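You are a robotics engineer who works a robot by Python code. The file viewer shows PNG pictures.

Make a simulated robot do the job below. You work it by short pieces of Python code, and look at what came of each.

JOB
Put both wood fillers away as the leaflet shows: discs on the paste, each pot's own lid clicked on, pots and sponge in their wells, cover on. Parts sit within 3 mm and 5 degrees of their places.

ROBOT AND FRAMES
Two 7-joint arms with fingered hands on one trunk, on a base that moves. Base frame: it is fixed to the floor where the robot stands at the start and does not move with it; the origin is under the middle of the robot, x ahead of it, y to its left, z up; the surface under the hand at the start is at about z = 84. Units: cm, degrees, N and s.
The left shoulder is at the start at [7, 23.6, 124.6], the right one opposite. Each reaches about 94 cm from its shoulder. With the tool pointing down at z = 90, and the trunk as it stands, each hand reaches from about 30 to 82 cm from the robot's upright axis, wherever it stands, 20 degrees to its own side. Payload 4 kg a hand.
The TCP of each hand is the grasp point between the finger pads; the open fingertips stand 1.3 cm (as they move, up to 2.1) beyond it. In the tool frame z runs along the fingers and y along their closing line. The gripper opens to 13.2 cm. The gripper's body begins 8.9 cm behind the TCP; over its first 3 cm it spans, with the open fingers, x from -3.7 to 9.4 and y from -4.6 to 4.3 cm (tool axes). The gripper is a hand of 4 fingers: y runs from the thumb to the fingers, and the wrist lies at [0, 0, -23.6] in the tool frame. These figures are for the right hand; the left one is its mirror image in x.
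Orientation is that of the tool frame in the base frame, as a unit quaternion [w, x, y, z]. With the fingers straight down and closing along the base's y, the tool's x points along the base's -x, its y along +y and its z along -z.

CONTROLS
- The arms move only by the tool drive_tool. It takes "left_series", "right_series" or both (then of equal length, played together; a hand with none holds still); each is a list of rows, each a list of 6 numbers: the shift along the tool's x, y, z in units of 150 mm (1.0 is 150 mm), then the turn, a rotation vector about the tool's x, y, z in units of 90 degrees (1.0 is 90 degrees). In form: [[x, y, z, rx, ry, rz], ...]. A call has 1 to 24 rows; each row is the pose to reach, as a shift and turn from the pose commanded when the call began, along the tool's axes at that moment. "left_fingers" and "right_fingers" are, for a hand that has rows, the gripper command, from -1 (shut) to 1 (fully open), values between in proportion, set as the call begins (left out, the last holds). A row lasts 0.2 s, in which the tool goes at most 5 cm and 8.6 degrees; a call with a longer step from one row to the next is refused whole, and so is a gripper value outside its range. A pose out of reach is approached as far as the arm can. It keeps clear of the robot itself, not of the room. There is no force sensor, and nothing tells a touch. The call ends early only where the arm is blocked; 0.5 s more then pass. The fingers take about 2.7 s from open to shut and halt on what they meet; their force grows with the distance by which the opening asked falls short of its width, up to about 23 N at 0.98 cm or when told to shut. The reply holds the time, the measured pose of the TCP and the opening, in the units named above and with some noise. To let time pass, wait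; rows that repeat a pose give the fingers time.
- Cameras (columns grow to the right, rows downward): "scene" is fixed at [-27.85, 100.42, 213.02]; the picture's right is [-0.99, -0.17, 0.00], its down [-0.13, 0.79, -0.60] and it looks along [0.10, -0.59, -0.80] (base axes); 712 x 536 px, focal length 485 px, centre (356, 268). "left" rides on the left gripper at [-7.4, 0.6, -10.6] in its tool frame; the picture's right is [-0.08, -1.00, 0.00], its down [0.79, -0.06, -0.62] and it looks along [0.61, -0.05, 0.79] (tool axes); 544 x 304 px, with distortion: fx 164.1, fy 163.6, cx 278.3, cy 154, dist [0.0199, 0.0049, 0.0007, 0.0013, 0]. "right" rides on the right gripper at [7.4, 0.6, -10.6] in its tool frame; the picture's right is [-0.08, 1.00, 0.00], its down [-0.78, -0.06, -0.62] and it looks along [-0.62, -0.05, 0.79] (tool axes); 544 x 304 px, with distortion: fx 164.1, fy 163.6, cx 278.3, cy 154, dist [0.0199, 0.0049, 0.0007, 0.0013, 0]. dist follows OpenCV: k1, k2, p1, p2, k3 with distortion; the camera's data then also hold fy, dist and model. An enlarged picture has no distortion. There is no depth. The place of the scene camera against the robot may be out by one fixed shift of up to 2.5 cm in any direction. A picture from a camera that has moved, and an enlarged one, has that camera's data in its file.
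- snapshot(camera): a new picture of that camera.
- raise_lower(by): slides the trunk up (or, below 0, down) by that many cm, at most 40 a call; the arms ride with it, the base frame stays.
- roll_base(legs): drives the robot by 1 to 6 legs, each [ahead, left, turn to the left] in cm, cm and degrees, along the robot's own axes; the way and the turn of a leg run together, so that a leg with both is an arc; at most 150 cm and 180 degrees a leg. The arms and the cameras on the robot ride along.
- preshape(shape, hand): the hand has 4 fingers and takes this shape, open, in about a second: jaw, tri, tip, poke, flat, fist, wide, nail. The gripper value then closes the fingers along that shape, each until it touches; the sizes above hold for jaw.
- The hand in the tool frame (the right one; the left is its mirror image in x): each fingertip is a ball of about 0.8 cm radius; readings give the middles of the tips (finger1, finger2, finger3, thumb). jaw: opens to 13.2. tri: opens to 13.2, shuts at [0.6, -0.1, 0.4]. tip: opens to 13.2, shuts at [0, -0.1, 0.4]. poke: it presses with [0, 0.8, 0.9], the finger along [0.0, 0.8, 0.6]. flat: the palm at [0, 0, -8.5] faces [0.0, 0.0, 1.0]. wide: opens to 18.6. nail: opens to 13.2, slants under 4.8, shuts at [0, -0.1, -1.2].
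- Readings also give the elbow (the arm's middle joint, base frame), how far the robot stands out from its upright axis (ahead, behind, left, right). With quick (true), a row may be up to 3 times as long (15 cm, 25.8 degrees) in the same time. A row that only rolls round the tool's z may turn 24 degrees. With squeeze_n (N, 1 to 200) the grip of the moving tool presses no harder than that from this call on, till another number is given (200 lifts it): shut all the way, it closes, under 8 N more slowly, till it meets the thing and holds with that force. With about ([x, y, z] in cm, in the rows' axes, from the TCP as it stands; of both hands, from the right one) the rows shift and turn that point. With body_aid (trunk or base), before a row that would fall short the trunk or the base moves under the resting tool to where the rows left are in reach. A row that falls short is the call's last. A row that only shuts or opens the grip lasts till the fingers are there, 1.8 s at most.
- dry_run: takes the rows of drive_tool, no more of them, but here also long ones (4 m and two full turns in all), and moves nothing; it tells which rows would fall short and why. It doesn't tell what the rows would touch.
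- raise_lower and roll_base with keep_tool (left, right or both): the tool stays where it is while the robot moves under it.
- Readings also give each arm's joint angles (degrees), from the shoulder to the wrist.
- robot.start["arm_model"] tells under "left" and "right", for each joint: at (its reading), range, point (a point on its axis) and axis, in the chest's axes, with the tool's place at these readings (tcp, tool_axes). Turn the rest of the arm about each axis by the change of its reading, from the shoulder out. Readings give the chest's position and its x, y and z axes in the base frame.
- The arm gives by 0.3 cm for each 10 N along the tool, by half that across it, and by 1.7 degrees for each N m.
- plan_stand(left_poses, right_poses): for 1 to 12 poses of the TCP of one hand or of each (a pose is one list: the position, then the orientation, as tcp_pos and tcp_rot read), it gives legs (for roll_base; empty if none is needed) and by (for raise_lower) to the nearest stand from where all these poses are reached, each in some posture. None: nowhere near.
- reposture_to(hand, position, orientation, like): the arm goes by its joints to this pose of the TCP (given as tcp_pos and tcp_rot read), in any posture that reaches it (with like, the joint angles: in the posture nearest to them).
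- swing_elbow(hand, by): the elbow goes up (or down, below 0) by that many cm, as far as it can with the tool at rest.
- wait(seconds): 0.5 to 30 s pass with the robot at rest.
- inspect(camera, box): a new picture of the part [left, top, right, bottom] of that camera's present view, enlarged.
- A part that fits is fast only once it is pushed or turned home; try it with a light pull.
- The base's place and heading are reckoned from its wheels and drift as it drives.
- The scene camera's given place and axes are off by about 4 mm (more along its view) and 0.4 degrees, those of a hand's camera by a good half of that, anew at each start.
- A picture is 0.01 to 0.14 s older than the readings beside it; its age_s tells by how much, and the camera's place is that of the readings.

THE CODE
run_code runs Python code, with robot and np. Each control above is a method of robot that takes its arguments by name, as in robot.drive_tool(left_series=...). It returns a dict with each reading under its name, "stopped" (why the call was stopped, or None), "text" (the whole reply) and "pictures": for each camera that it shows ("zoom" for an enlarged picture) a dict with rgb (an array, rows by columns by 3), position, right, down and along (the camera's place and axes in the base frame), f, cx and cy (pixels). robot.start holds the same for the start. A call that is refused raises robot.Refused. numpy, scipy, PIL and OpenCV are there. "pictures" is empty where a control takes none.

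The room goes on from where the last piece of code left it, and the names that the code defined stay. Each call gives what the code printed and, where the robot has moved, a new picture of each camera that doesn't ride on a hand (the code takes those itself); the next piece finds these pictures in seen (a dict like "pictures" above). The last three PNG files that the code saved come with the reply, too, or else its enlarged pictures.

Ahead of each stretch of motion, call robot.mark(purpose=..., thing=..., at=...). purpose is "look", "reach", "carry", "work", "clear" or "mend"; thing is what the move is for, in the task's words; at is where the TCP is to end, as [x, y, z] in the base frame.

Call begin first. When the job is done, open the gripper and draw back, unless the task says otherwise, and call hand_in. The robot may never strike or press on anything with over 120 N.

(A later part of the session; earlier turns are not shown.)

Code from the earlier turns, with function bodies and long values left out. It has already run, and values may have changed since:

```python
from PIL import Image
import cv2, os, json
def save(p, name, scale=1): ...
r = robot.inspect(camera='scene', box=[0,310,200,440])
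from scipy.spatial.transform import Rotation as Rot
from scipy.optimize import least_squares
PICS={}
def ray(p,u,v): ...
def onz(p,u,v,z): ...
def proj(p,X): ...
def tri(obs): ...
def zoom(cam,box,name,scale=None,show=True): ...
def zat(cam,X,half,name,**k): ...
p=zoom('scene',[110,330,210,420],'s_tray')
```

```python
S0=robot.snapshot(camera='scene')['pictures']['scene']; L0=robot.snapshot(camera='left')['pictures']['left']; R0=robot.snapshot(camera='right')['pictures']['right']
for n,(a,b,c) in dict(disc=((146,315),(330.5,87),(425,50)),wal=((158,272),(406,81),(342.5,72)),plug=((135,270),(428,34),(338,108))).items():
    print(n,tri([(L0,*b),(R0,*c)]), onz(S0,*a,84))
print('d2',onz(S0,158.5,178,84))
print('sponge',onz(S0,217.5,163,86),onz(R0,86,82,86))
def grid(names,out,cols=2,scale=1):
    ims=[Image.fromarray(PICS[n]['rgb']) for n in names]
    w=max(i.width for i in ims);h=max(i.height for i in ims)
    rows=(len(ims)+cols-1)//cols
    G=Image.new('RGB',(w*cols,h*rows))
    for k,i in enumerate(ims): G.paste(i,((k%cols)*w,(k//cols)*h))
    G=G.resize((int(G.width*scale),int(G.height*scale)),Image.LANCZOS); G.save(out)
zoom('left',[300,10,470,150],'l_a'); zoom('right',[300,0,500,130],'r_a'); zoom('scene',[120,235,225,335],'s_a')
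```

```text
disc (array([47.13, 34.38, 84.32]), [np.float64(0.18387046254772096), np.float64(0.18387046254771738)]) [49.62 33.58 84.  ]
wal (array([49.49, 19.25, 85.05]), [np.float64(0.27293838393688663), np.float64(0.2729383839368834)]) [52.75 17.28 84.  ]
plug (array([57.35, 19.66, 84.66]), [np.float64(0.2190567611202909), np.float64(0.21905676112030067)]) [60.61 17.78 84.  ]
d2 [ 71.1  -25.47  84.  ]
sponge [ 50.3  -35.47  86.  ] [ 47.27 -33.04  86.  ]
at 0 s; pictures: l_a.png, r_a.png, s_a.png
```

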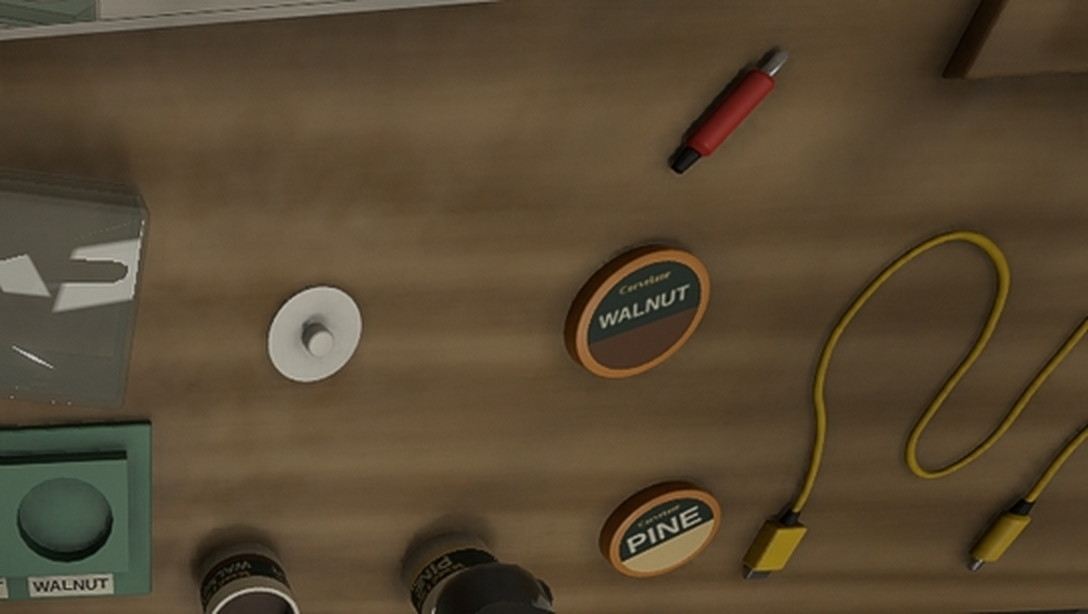

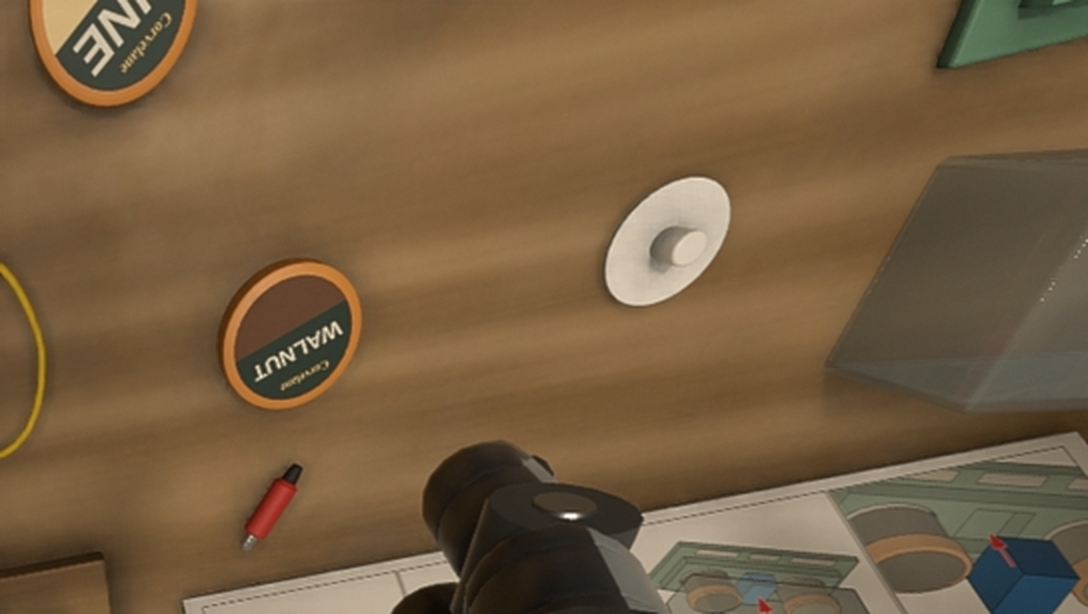

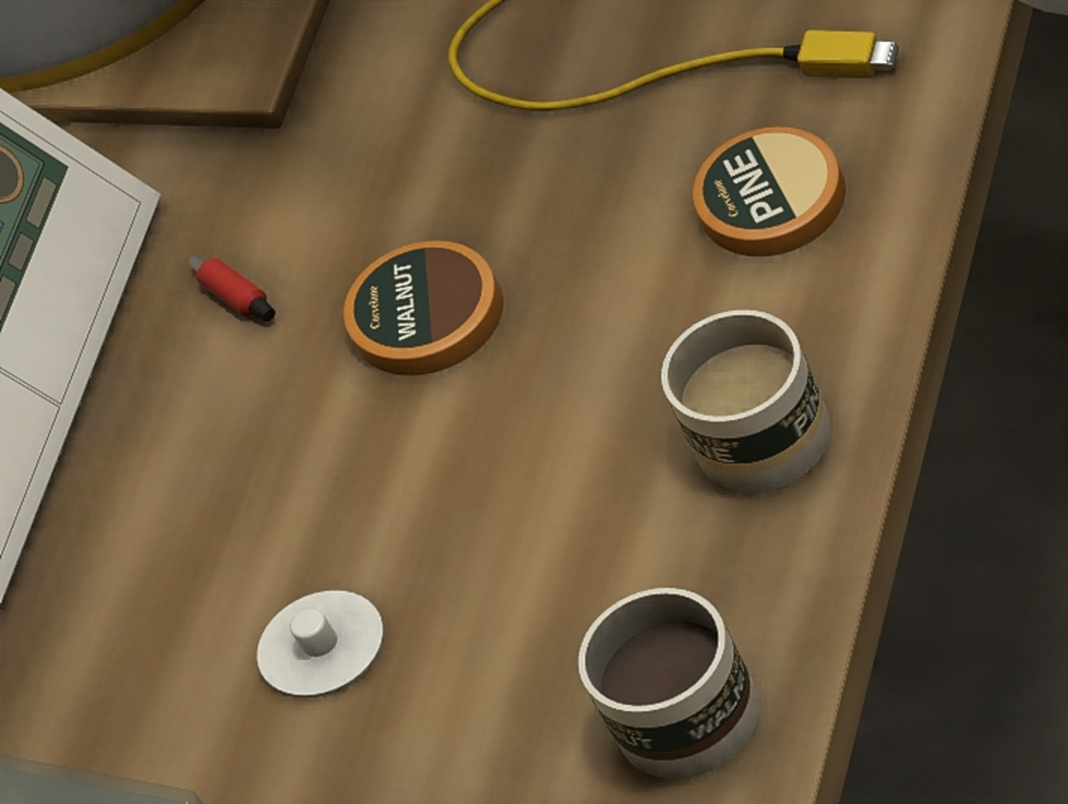

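```python
# camera corrections: for each cam, shift (3) and rotation (3), both in the camera's own axes
CAL={'scene':np.zeros(6),'left':np.zeros(6),'right':np.zeros(6)}
def axes(p):
    A=np.stack([p['right'],p['down'],p['along']],1).astype(float)
    U,_,Vt=np.linalg.svd(A); return U@Vt
def cor(p,cal=None,cam=None):
    c=(cal or CAL)[cam or p['cam']]
    A=axes(p); q={k:v for k,v in p.items()}
    q['position']=np.array(p['position'])+A@c[:3]
    A2=A@Rot.from_rotvec(np.radians(c[3:])).as_matrix()
    q['right'],q['down'],q['along']=A2.T
    return q
OBS=[]
def ob(name,s,d):
    for k,(u,v) in d.items(): OBS.append((name,k,u/s,v/s))
ob('l_a',2,dict(knob=(319,343),disc=(315,334),wal=(643,313),pin=(664,533),leaf=(498,2),plug=(677,167)))
ob('r_a',2,dict(knob=(688,247),disc=(668,241),wal=(293,336),leaf=(183,600),plug=(296,469),hb=(103,559),tc=(948,66)))
ob('s_a',1.5,dict(knob=(309,625),disc=(320,642),wal=(420,300),pin=(767,182),leaf=(160,193),plug=(270,314),hb=(274,113)))
ob('s_tray',1.5,dict(w1=(427,320),w2=(594,325),w3=(567,423),w4=(396,417),b1=(467,98),b2=(688,105),b3=(529,670),b4=(288,660),a1=(762,151),a2=(723,299),a3=(709,340),a4=(682,448),a5=(669,491),a6=(624,654),tc=(452,79)))
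ob('l_tray',2,dict(w1=(603,261),w2=(630,447),w3=(502,453),w4=(465,267),b1=(928,208),b2=(932,465),b3=(217,495),b4=(133,245),a1=(896,515),a2=(706,523),a3=(654,526),a4=(523,531),a5=(473,533),a6=(286,540),tc=(983,126)))
keys=sorted({o[1] for o in OBS})
X0={k:tri([(PICS[n],u,v) for n,kk,u,v in OBS if kk==k])[0] for k in keys}
def unpack(x):
    cal={c:x[6*i:6*i+6] for i,c in enumerate(['scene','left','right'])}
    return cal,{k:x[18+3*i:21+3*i] for i,k in enumerate(keys)}
def res(x):
    cal,X=unpack(x); out=[]
    cp={n:cor(PICS[n],cal) for n in {o[0] for o in OBS}}
    for n,k,u,v in OBS: out+=list((proj(cp[n],X[k])[0]-[u,v])/0.8)
    out+=list(cal['scene']/[1.5,1.5,1.5,.4,.4,.4])+list(cal['left']/[.2,.2,.2,.25,.25,.25])+list(cal['right']/[.2,.2,.2,.25,.25,.25])
    for g in ([ 'w1','w2','w3','w4','b1','b2','b3','b4'],['a1','a2','a3','a4','a5','a6'],['wal','pin']):
        z=np.array([X[k][2] for k in g]); out+=list((z-z.mean())/0.02)
    return np.array(out)
sol=least_squares(res,np.concatenate([np.zeros(18)]+[X0[k] for k in keys]))
cal,X=unpack(sol.x); print(cal); 
for k in keys: print(k,X[k])
print(np.sqrt(np.mean(sol.fun[:2*len(OBS)]**2)), axes(S0)@cal['scene'][:3])
CAL={k:v.copy() for k,v in cal.items()}
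zoom('scene',[172,268,216,301],'s_pp'); zoom('scene',[166,301,210,334],'s_pw'); zoom('scene',[198,150,238,180],'s_sp')
```

```text
{'scene': array([-15.87, -47.71,  -3.26, -14.59,   5.53,  -7.4 ]), 'left': array([-0.57,  1.94,  1.52,  6.85,  2.66,  2.35]), 'right': array([ 0.38,  1.31,  1.72,  2.91, -3.9 ,  1.76])}
a1 [33.16 40.72 81.61]
a2 [32.64 46.04 81.6 ]
a3 [32.55 47.5  81.61]
a4 [32.17 51.2  81.6 ]
a5 [32.06 52.64 81.6 ]
a6 [31.56 58.   81.57]
b1 [42.83 41.57 84.09]
b2 [35.76 40.27 84.04]
b3 [33.98 59.18 83.98]
b4 [41.07 60.5  84.04]
disc [49.02 33.26 82.39]
hb [62.88  9.58 74.77]
knob [49.08 33.13 83.92]
leaf [68.36 14.05 65.66]
pin [38.98  9.51 83.98]
plug [56.97 19.37 83.03]
tc [44.3  40.58 83.13]
w1 [41.18 49.21 84.09]
w2 [36.02 48.22 84.05]
w3 [35.68 51.53 84.04]
w4 [40.89 52.51 84.08]
wal [50.68 18.03 84.  ]
11.578719456818316 [ 21.72 -32.97  31.3 ]
at 0 s; pictures: s_pp.png, s_pw.png, s_sp.png
```

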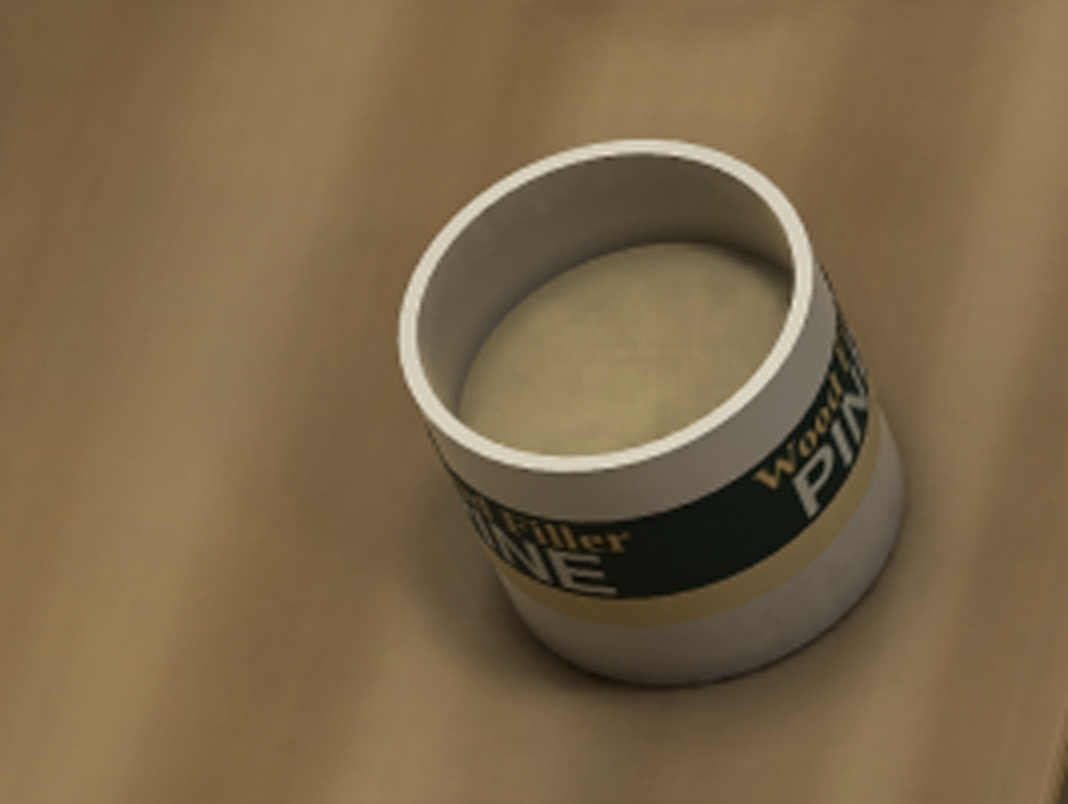

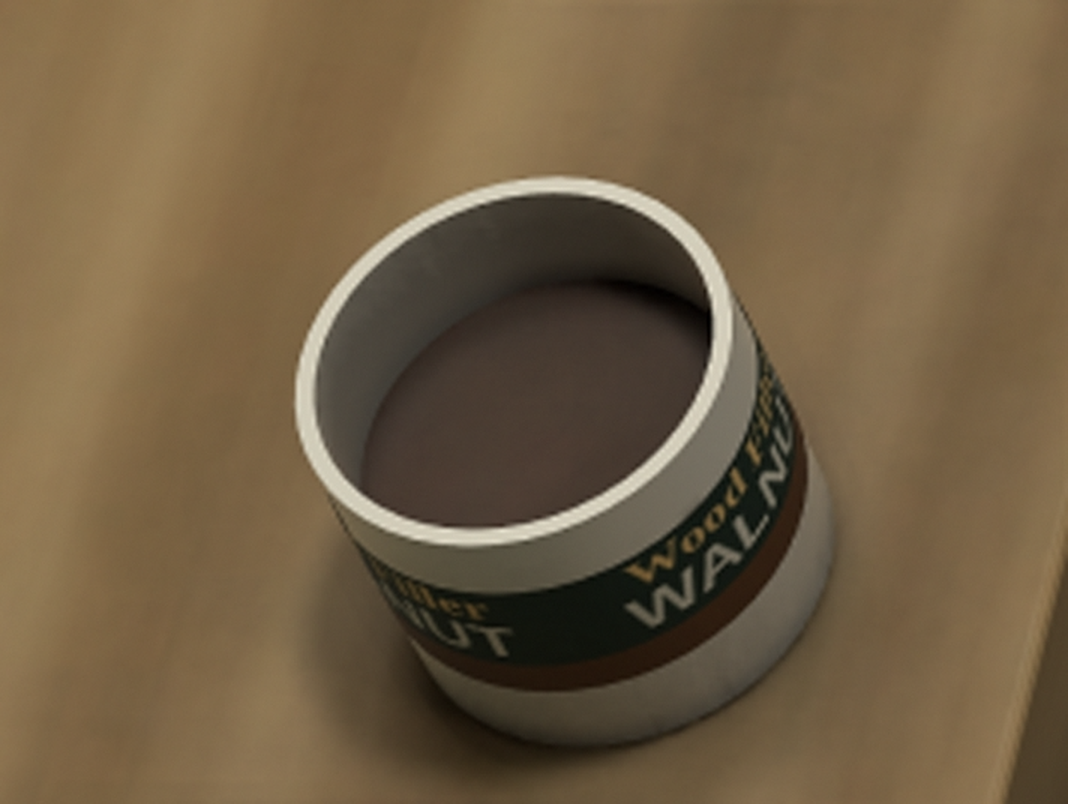

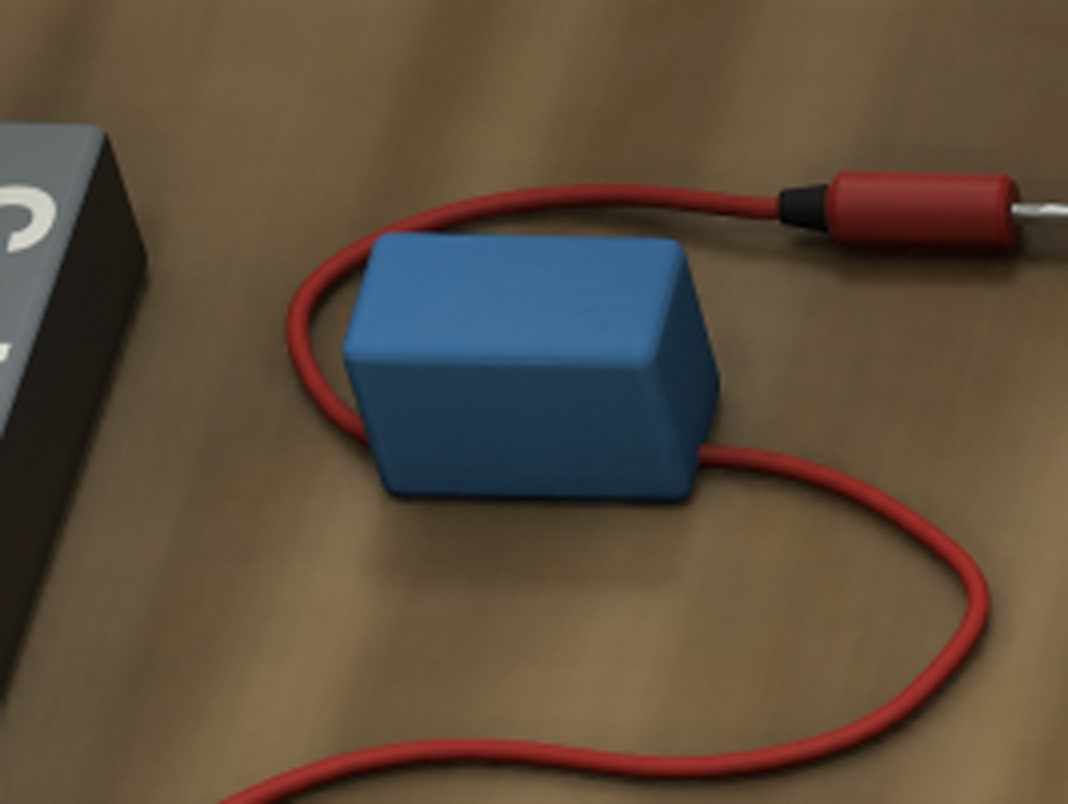

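```python
CAL={'scene':np.zeros(6),'left':np.zeros(6),'right':np.zeros(6)}
for k in keys:
    o=[(n,u,v) for n,kk,u,v in OBS if kk==k]
    print(k,[(n,onz(PICS[n],u,v,85)[:2]) for n,u,v in o], tri([(PICS[n],u,v) for n,u,v in o])[0])
for n in PICS: print(n,PICS[n]['rgb'].shape,{k:v for k,v in PICS[n].items() if k not in('rgb','reading')})
```

```text
a1 [('s_tray', array([32.91, 42.45])), ('l_tray', array([31.21, 42.94]))] [32.22 43.1  86.44]
a2 [('s_tray', array([32.14, 47.71])), ('l_tray', array([30.55, 48.08]))] [31.52 48.14 86.28]
a3 [('s_tray', array([32.04, 49.15])), ('l_tray', array([30.34, 49.5 ]))] [31.37 49.53 86.34]
a4 [('s_tray', array([31.46, 52.79])), ('l_tray', array([29.89, 53.07]))] [30.85 53.04 86.18]
a5 [('s_tray', array([31.31, 54.22])), ('l_tray', array([29.72, 54.44]))] [30.69 54.41 86.15]
a6 [('s_tray', array([30.61, 59.45])), ('l_tray', array([29.08, 59.58]))] [30.01 59.5  86.01]
b1 [('s_tray', array([43.3 , 42.23])), ('l_tray', array([40.18, 43.08]))] [41.6  43.49 88.01]
b2 [('s_tray', array([35.97, 41.25])), ('l_tray', array([32.9 , 42.15]))] [34.64 42.48 87.67]
b3 [('s_tray', array([33.27, 60.41])), ('l_tray', array([30.46, 61.25]))] [32.11 60.75 87.05]
b4 [('s_tray', array([40.65, 61.35])), ('l_tray', array([37.74, 62.19]))] [39.17 61.66 87.25]
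disc [('l_a', array([47.5, 34.6])), ('r_a', array([46.89, 33.94])), ('s_a', array([49.08, 34.05]))] [47.68 34.39 85.35]
hb [('r_a', array([59.26, 11.26])), ('s_a', array([62.09,  9.77]))] [59.42 11.31 87.01]
knob [('l_a', array([47.09, 34.29])), ('r_a', array([47.17, 34.85])), ('s_a', array([49.82, 33.4 ]))] [47.68 34.42 86.56]
leaf [('l_a', array([60.22, 30.88])), ('r_a', array([61.98, 15.56])), ('s_a', array([64.91, 14.61]))] [62.89 19.92 82.13]
pin [('l_a', array([38.03, 11.1 ])), ('s_a', array([40.2 ,  9.81]))] [38.87 11.93 86.84]
plug [('l_a', array([55.56, 20.84])), ('r_a', array([55.24, 20.43])), ('s_a', array([57.7 , 19.72]))] [55.83 20.68 85.69]
tc [('r_a', array([42.03, 41.59])), ('s_tray', array([44.09, 41.65])), ('l_tray', array([42.3 , 42.04]))] [42.71 41.89 85.56]
w1 [('s_tray', array([41.23, 50.01])), ('l_tray', array([38.19, 50.83]))] [39.69 50.79 87.67]
w2 [('s_tray', array([35.88, 49.27])), ('l_tray', array([32.85, 50.16]))] [34.57 50.09 87.5 ]
w3 [('s_tray', array([35.37, 52.6 ])), ('l_tray', array([32.4 , 53.53]))] [34.11 53.29 87.4 ]
w4 [('s_tray', array([40.79, 53.32])), ('l_tray', array([37.77, 54.2 ]))] [39.27 53.97 87.57]
wal [('l_a', array([49.69, 19.03])), ('r_a', array([49.3 , 19.36])), ('s_a', array([51.97, 18.03]))] [49.92 19.34 86.29]
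s_d2 (536, 712, 3) {'position': array([-27.85, 100.42, 213.02]), 'right': array([-0.99, -0.17,  0.  ]), 'down': array([-0.13,  0.79, -0.6 ]), 'along': array([ 0.1 , -0.59, -0.8 ]), 'f': 5760.1, 'cx': 2622.5, 'cy': 1341.9, 'age_s': 0.019, 'cam': 'scene'}
l_tray (307, 544, 3) {'position': array([ 57.24,  46.73, 122.37]), 'right': array([ 0.08, -1.  ,  0.  ]), 'down': array([-0.78, -0.06,  0.62]), 'along': array([-0.62, -0.05, -0.79]), 'f': 838.6, 'cx': 416.0, 'cy': 301.8, 'age_s': 0.027, 'cam': 'left'}
s_tray (536, 712, 3) {'position': array([-27.85, 100.42, 213.02]), 'right': array([-0.99, -0.17,  0.  ]), 'down': array([-0.13,  0.79, -0.6 ]), 'along': array([ 0.1 , -0.59, -0.8 ]), 'f': 2890.8, 'cx': 1523.3, 'cy': -369.2, 'age_s': 0.019, 'cam': 'scene'}
l_a (307, 544, 3) {'position': array([ 57.24,  46.73, 122.37]), 'right': array([ 0.08, -1.  ,  0.  ]), 'down': array([-0.78, -0.06,  0.62]), 'along': array([-0.62, -0.05, -0.79]), 'f': 365.4, 'cx': 42.6, 'cy': 316.1, 'age_s': 0.027, 'cam': 'left'}
r_a (307, 544, 3) {'position': array([ 40.64,   6.93, 122.25]), 'right': array([ 0.08,  1.  , -0.  ]), 'down': array([ 0.79, -0.06,  0.62]), 'along': array([ 0.61, -0.05, -0.79]), 'f': 392.4, 'cx': -5.3, 'cy': 362.3, 'age_s': 0.042, 'cam': 'right'}
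s_a (536, 712, 3) {'position': array([-27.85, 100.42, 213.02]), 'right': array([-0.99, -0.17,  0.  ]), 'down': array([-0.13,  0.79, -0.6 ]), 'along': array([ 0.1 , -0.59, -0.8 ]), 'f': 2601.8, 'cx': 1339.6, 'cy': 176.9, 'age_s': 0.019, 'cam': 'scene'}
s_pp (536, 712, 3) {'position': array([-27.85, 100.42, 213.02]), 'right': array([-0.99, -0.17,  0.  ]), 'down': array([-0.13,  0.79, -0.6 ]), 'along': array([ 0.1 , -0.59, -0.8 ]), 'f': 7766.4, 'cx': 2948.0, 'cy': 4.0, 'age_s': 0.019, 'cam': 'scene'}
s_pw (536, 712, 3) {'position': array([-27.85, 100.42, 213.02]), 'right': array([-0.99, -0.17,  0.  ]), 'down': array([-0.13,  0.79, -0.6 ]), 'along': array([ 0.1 , -0.59, -0.8 ]), 'f': 7766.4, 'cx': 3044.0, 'cy': -524.0, 'age_s': 0.019, 'cam': 'scene'}
s_sp (536, 712, 3) {'position': array([-27.85, 100.42, 213.02]), 'right': array([-0.99, -0.17,  0.  ]), 'down': array([-0.13,  0.79, -0.6 ]), 'along': array([ 0.1 , -0.59, -0.8 ]), 'f': 7766.4, 'cx': 2564.0, 'cy': 1916.0, 'age_s': 0.019, 'cam': 'scene'}
at 0 s; pictures: none, as the robot has not moved
```

```python
OBS=[o for o in OBS if not(o[0]=='l_a' and o[1]=='leaf')]
X0={k:tri([(PICS[n],u,v) for n,kk,u,v in OBS if kk==k])[0] for k in keys}
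sol=least_squares(res,np.concatenate([np.zeros(18)]+[X0[k] for k in keys]))
cal,X=unpack(sol.x); print(cal); 
for k in keys: print(k,X[k])
print(np.sqrt(np.mean(sol.fun[:2*len(OBS)]**2)), axes(S0)@cal['scene'][:3])
CAL={k:v.copy() for k,v in cal.items()}
print('well',np.linalg.norm(X['w1']-X['w2']),np.linalg.norm(X['w2']-X['w3']),'block',np.linalg.norm(X['b1']-X['b2']),np.linalg.norm(X['b2']-X['b3']),np.linalg.norm(X['b1']-X['b4']))
```

```text
{'scene': array([ 0.08,  0.58,  2.22, -0.34,  0.26,  0.05]), 'left': array([-0.15, -0.02,  0.11, -0.03, -0.11, -0.07]), 'right': array([-0.13,  0.14, -0.06,  0.07,  0.11,  0.18])}
a1 [31.07 43.18 84.85]
a2 [30.36 48.33 84.85]
a3 [30.23 49.74 84.86]
a4 [29.72 53.31 84.85]
a5 [29.56 54.7  84.85]
a6 [28.91 59.84 84.85]
b1 [40.59 43.44 85.97]
b2 [33.5  42.52 85.97]
b3 [31.03 61.1  85.96]
b4 [38.17 62.01 85.97]
disc [47.16 34.65 84.26]
hb [59.37 11.26 84.85]
knob [47.17 34.66 85.47]
leaf [62.44 15.7  84.43]
pin [37.95 11.39 84.95]
plug [55.46 20.69 84.38]
tc [42.12 42.25 84.59]
w1 [38.64 50.98 85.97]
w2 [33.45 50.3  85.97]
w3 [32.99 53.55 85.97]
w4 [38.23 54.22 85.97]
wal [49.49 19.37 84.95]
0.5024374602992384 [ 0.07 -0.87 -2.12]
well 5.238128521068787 3.2831794486659214 block 7.1571076179943125 18.747853693711413 18.7202228614146
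at 0 s; pictures: none, as the robot has not moved
```

```python
from scipy.ndimage import map_coordinates, gaussian_filter
def circ(c,r,a0=0,a1=360,n=72,R=None):
    a=np.radians(np.linspace(a0,a1,n,endpoint=(a1-a0)<359)); P=np.stack([r*np.cos(a),r*np.sin(a),0*a],1)
    if R is not None: P=P@R.T
    return P+np.array(c)
def seg(a,b,n=20,m=0.1):
    t=np.linspace(m,1-m,n)[:,None]; return np.array(a)*(1-t)+np.array(b)*t
def find_edges(p,P,w,sign=0,thr=2.0,sig=0.8):
    # P: 3D polyline; returns edge px, normals, ok
    key='_g%.1f'%sig
    base=PICS.get(p.get('name'),p)
    if key not in base: base[key]=gaussian_filter(p['rgb'].astype(float),(sig,sig,0))
    G=base[key]
    uv=proj(p,P); t=np.gradient(uv,axis=0); t/=np.linalg.norm(t,axis=1)[:,None]+1e-9; n=np.stack([t[:,1],-t[:,0]],1)
    s=np.arange(-w,w+.01,0.25); H,W=G.shape[:2]
    pts=uv[:,None,:]+s[None,:,None]*n[:,None,:]
    prof=np.mean([np.stack([map_coordinates(G[...,c],[pts[...,1]-.5+d*t[:,None,1],pts[...,0]-.5+d*t[:,None,0]],order=1,mode='nearest') for c in range(3)],-1) for d in(-1.5,0,1.5)],0)
    g=np.gradient(prof,0.25,axis=1)
    m=np.linalg.norm(g,axis=2)/1.732 if sign==0 else sign*g.mean(2)
    m=gaussian_filter(m,(0,1.5))
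    i=m.argmax(1); best=m[np.arange(len(i)),i]
    ok=(best>thr)&(i>0)&(i<len(s)-1)&(uv[:,0]>3)&(uv[:,0]<W-3)&(uv[:,1]>3)&(uv[:,1]<H-3)
    return uv+s[i][:,None]*n,n,ok
def fit(model,x0,ws=(6,3,2),prior=None,thr=2.0,verbose=True):
    # model(x)-> list of (picname,P,sign)
    x=np.array(x0,float)
    for w in ws:
        M=model(x); CP={n:dict(cor(PICS[n]),name=n) for n in {m[0] for m in M}}
        E=[find_edges(CP[n],P,w,s,thr) for n,P,s in M]
        def r(x):
            o=[(((proj(CP[n],P)-e)*nn).sum(1))[ok] for (n,P,s),(e,nn,ok) in zip(model(x),E)]
            if prior: o.append(np.atleast_1d(prior(x)))
            return np.concatenate(o)
        so=least_squares(r,x,loss='soft_l1',f_scale=0.4); x=so.x
    if verbose: print('fit',x,'rms %.2f med %.2f n %d/%d'%(np.sqrt(np.mean(so.fun**2)),np.median(abs(so.fun)),sum(e[2].sum() for e in E),sum(len(e[2]) for e in E)))
    fit.E=[(m[0],e) for m,e in zip(M,E)]
    return x
def overlay(name,curves,out=None,scale=None,col=(0,255,255)):
    p=cor(PICS[name]); s=scale or (1.5 if p['cam']=='scene' else 2)
    im=cv2.resize(np.ascontiguousarray(p['rgb']),None,fx=s,fy=s,interpolation=cv2.INTER_CUBIC)
    for P in curves:
        for u,v in proj(p,P)*s-.5:
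            if abs(u)<5000 and abs(v)<5000: cv2.circle(im,(int(round(u*8)),int(round(v*8))),8,col,-1,cv2.LINE_AA,3)
    Image.fromarray(im).save(out or name+'_o.png')
def ovm(model,x,names=None,**k):
    M=model(x)
    for n in names or dict.fromkeys(m[0] for m in M): overlay(n,[m[1] for m in M if m[0]==n],**k)
ZT=84.05
zoom('left',[295,125,340,165],'l_pw',show=False)
for n,top,bot in(('s_pp',(605,305),(700,520)),('s_pw',(515,360),(625,575))):
    p=cor(PICS[n]); print(tri([(p,top[0]/1.5,top[1]/1.5),(cor(L0,cam='left'),315.5,151)]) if n=='s_pw' else '', onz(p,top[0]/1.5,top[1]/1.5,88.8), onz(p,bot[0]/1.5,bot[1]/1.5,84.05))
def m_pots(x):
    xw,yw,xp,yp,zr,ro,ri,rb,zp=x
    M=[]
    for n,c in(('s_pw',(xw,yw)),('s_pp',(xp,yp))):
        M+=[(n,circ([*c,zr],ro),0),(n,circ([*c,zr],ri),0),(n,circ([*c,ZT],rb,70,200,30),0),(n,circ([*c,zp],ri,-95,5,30),0)]
    M+=[('l_pw',circ([xw,yw,zr],ro),0),('l_pw',circ([xw,yw,zr],ri),0)]
    return M
a=onz(cor(PICS['s_pw']),515/1.5,360/1.5,88.8);b=onz(cor(PICS['s_pp']),605/1.5,305/1.5,88.8)
x0=[a[0],a[1],b[0],b[1],88.8,2.6,2.35,2.6,86.8]
ovm(m_pots,x0)
```

```text
[34.18 22.78 88.8 ] [34.13 22.88 84.05]
(array([32.54, 35.34, 88.68]), [np.float64(0.1316873240461036), np.float64(0.1316873240461118)]) [32.48 35.26 88.8 ] [32.33 35.5  84.05]
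at 0 s; pictures: s_pw_o.png, s_pp_o.png, l_pw_o.png
```

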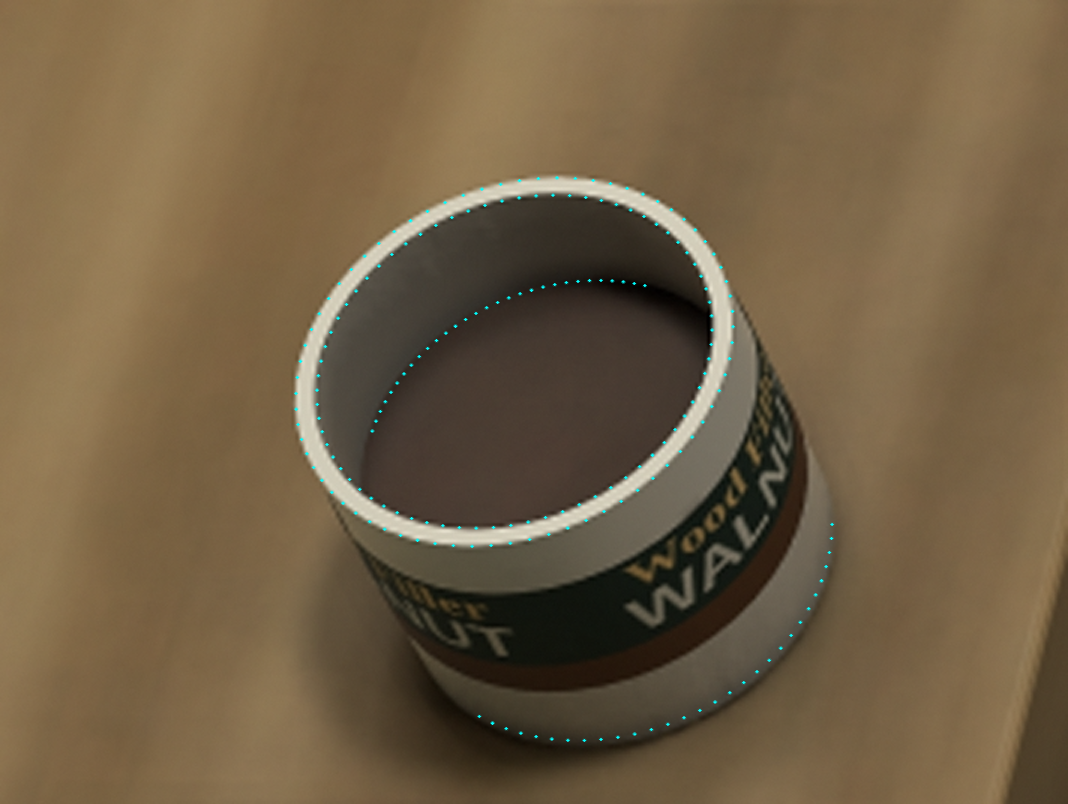

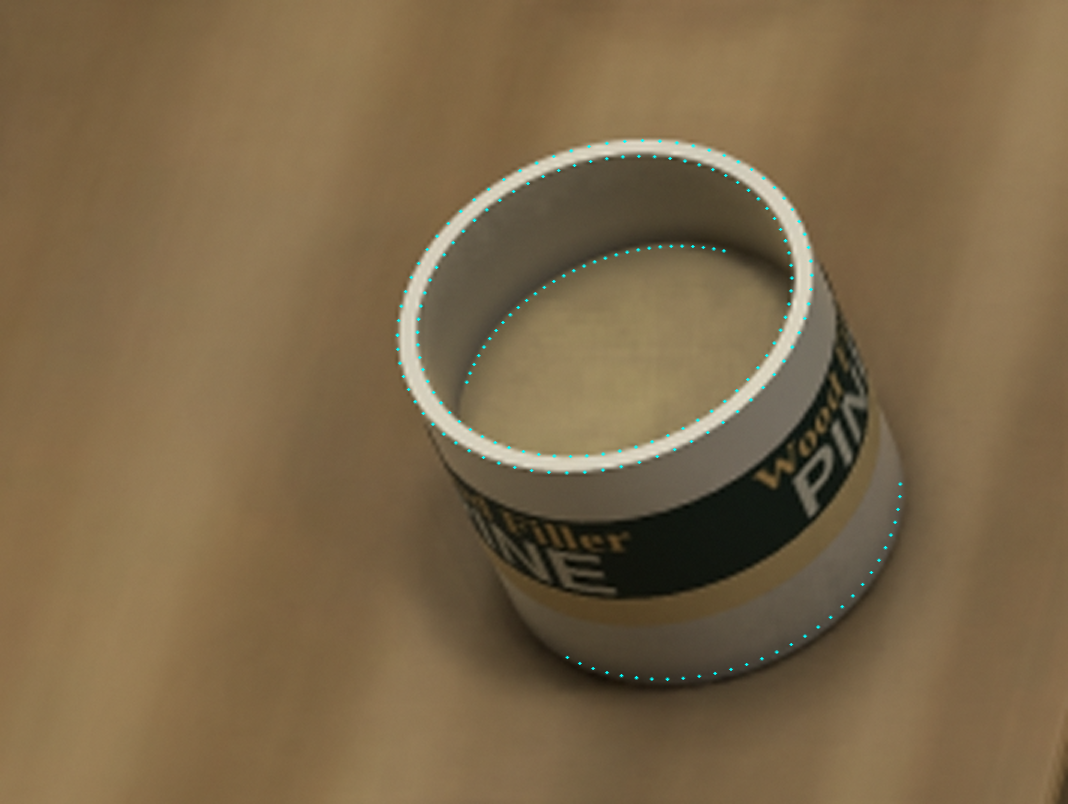

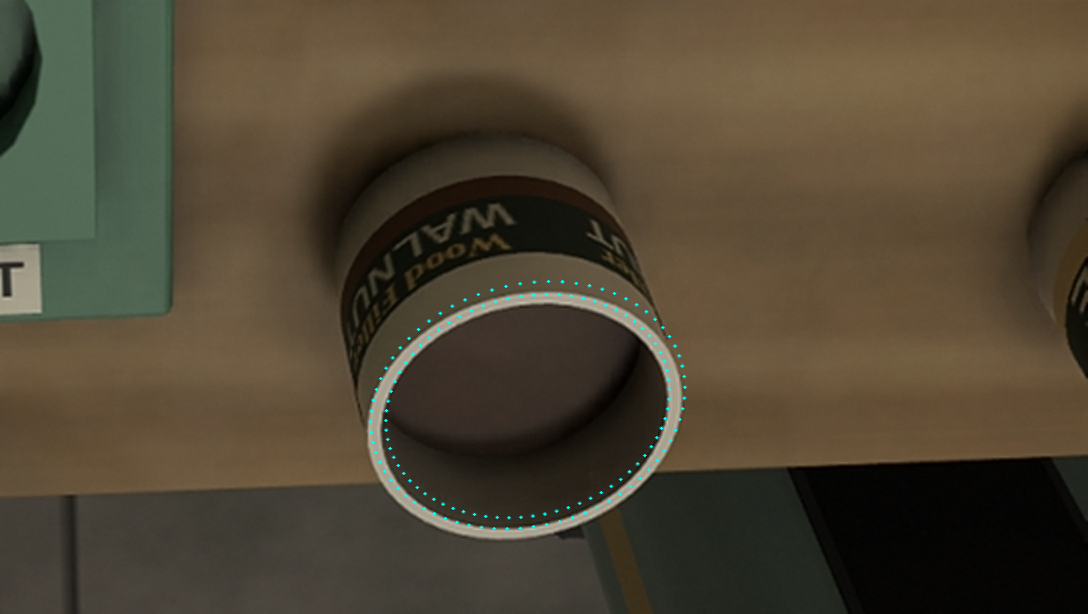

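```python
x0[4]=88.95; x0[0]-=0.07;x0[1]+=0.07;x0[2]-=0.07;x0[3]+=0.07
xp=fit(m_pots,x0,ws=(4,2,2))
zat('scene',[49.5,19.4,85],22,'s_lw',show=False); zat('scene',[38,11.4,85],22,'s_lp',show=False); zat('scene',[47.2,34.6,84.5],22,'s_d1',show=False)
zat('left',[49.5,19.4,85],35,'l_lw',show=False); zat('left',[38,11.4,85],35,'l_lp',show=False); zat('left',[47.2,34.6,84.5],35,'l_d1',show=False)
zat('right',[49.5,19.4,85],35,'r_lw',show=False); zat('right',[38,11.4,85],35,'r_lp',show=False); zat('right',[47.2,34.6,84.5],35,'r_d1',show=False)
def m_d1(x):
    a,b,z,r,zk,rk=x
    return [(n,P,0) for n in('s_d1','l_d1','r_d1') for P in(circ([a,b,z],r),circ([a,b,zk],rk,n=24))]
xd=fit(m_d1,[47.16,34.65,84.25,2.15,85.47,0.55],ws=(4,2,2))
def m_lid(x):
    a,b,c,d,z,r,rl=x
    M=[]
    for k,cc in(('lw',(a,b)),('lp',(c,d))):
        M+=[(n+k,circ([*cc,z],rl),0) for n in('s_','l_','r_')]
        M+=[('s_'+k,circ([*cc,ZT],r,70,200,30),0),('l_'+k,circ([*cc,ZT],r,30,130,30),0)]
    return M
xl=fit(m_lid,[49.49,19.37,37.95,11.39,84.95,2.9,2.5],ws=(4,3,2))
ovm(m_d1,xd,['s_d1']); ovm(m_lid,xl,['s_lw','l_lw'])
print([PICS[n]['position'] for n in('l_pw','l_lw','l_d1')])
```

```text
fit [32.4  35.35 34.08 22.87 88.98  2.6   2.37  2.57 86.78] rms 0.31 med 0.25 n 505/552
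fit [47.17 34.65 84.19  2.25 85.58  0.6 ] rms 0.60 med 0.42 n 140/288
fit [49.5  19.37 37.94 11.45 85.13  3.03  2.49] rms 0.77 med 0.43 n 381/552
[array([ 57.24,  46.73, 122.37]), array([ 57.24,  46.73, 122.37]), array([ 57.24,  46.73, 122.37])]
at 0 s; pictures: s_d1_o.png, s_lw_o.png, l_lw_o.png
```

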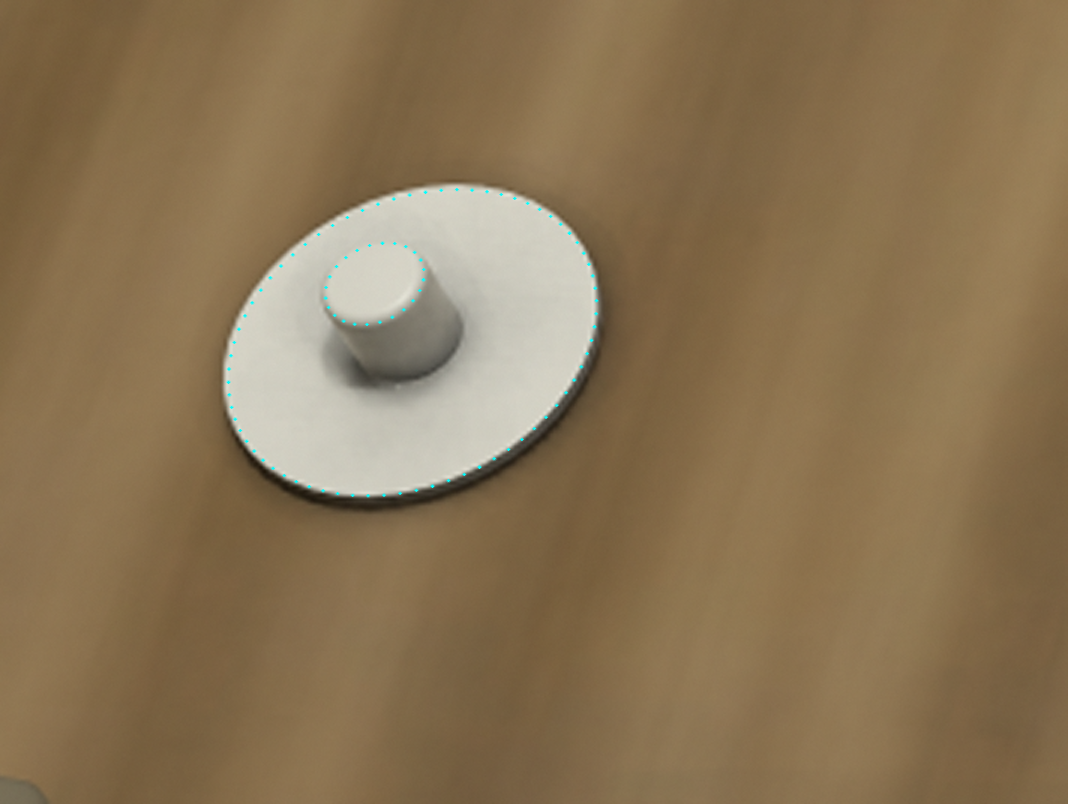

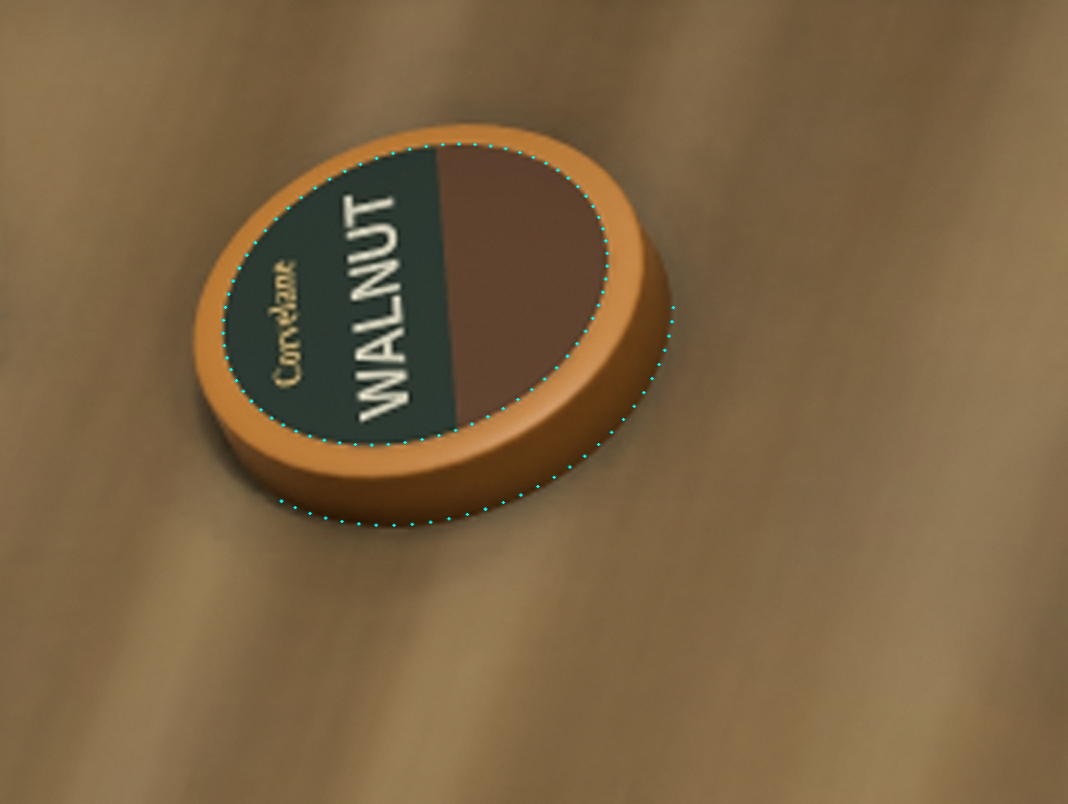

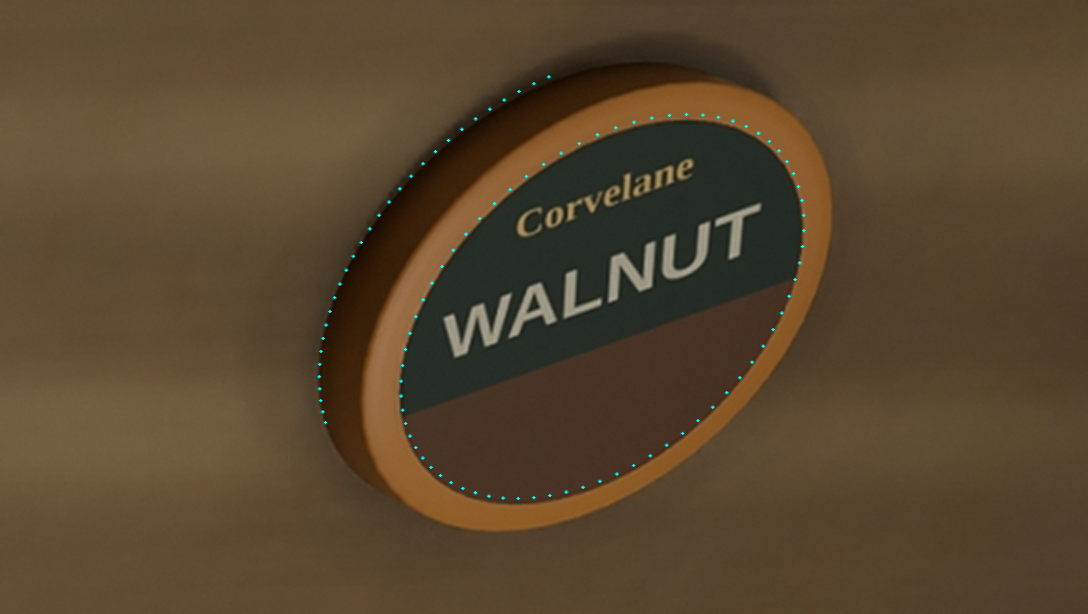

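```python
def Rz(a): return Rot.from_euler('z',a,degrees=True).as_matrix()
def rect(c,hx,hy,yaw,which=(0,1,2,3),n=16,m=0.1):
    R=Rz(yaw); C=[np.array(c)+R@[sx*hx,sy*hy,0] for sx,sy in((1,-1),(1,1),(-1,1),(-1,-1))]
    # 0:+x side 1:+y side 2:-x side 3:-y side
    return [seg(C[i],C[(i+1)%4],n,m) for i in which]
def m_tray(x):
    a,b,z,yaw,d,rw,wx,wy,bx,by,ox=x
    R=Rz(yaw); c=np.array([a,b,z]); M=[]
    for n in('s_tray','l_tray'):
        for s in(-1,1): M.append((n,circ(c+R@[0,s*d,0],rw,*((-120,30) if n=='s_tray' else (130,270)),40),0))
        M+=[(n,P,0) for P in rect(c,wx,wy,yaw,(0,3) if n=='s_tray' else (1,2))]
        M+=[(n,P,0) for P in rect(c+R@[ox,0,0],bx,by,yaw,(1,2) if n=='s_tray' else (0,),n=30)]
    M+=[('s_tray',P,0) for P in rect(c+R@[ox,0,0],bx,by,yaw,(0,3),n=30)]
    M+=[('s_tray',P,0) for P in rect(c,wx,wy,yaw,(1,2))]
    for s in(-1,1): M.append(('s_tray',circ(c+R@[0,s*d,0],rw,60,200,40),0))
    return M
xt=fit(m_tray,[35.83,52.26,85.97,7.5,5.8,2.8,2.62,1.64,3.58,9.37,0],ws=(4,2,2),thr=1.5)
ovm(m_tray,xt)
zoom('scene',[62,322,148,412],'s_cov')
```

```text
fit [35.82 52.27 85.97  7.36  5.79  2.71  2.65  1.64  3.58  9.37 -0.  ] rms 0.23 med 0.23 n 486/486
at 0 s; pictures: s_tray_o.png, l_tray_o.png, s_cov.png
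```

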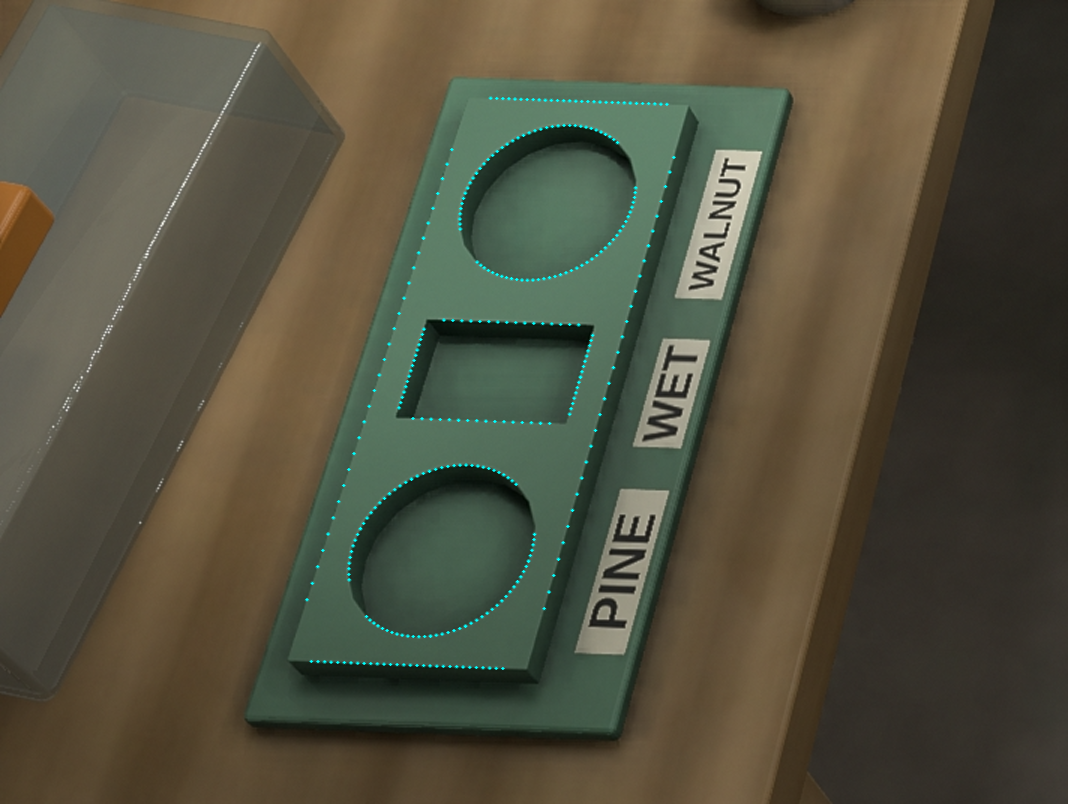

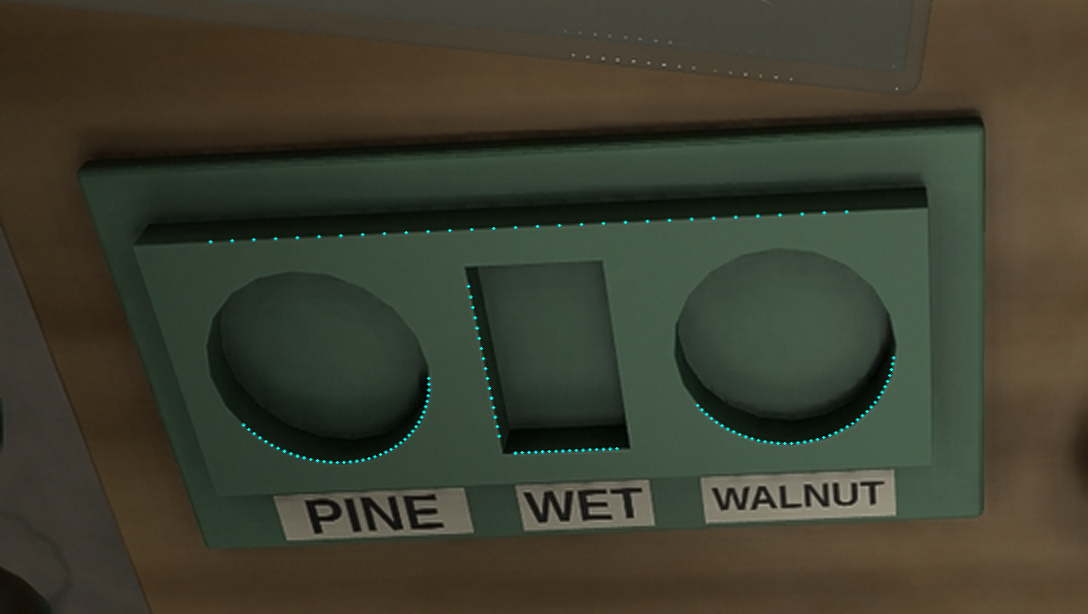

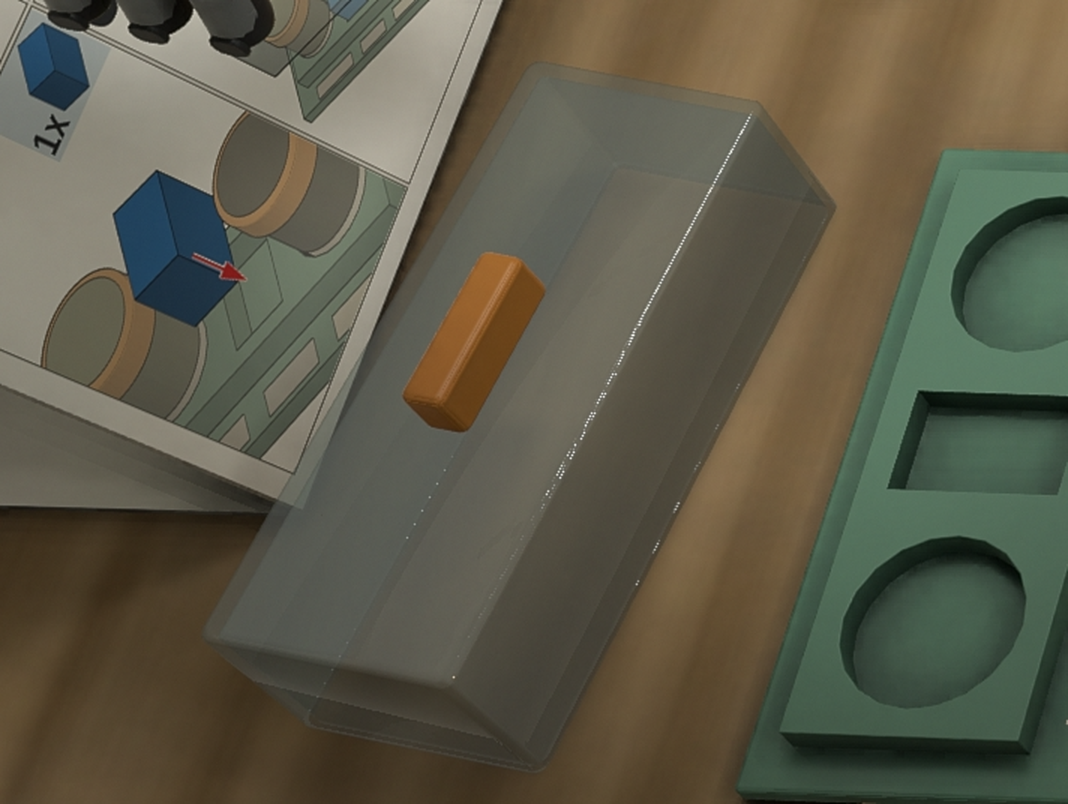

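```python
zoom('left',[165,30,305,115],'l_cov'); zoom('right',[55,58,120,105],'r_sp'); zoom('scene',[85,344,113,374],'s_hd')
```

```text
at 0 s; pictures: l_cov.png, r_sp.png, s_hd.png
```

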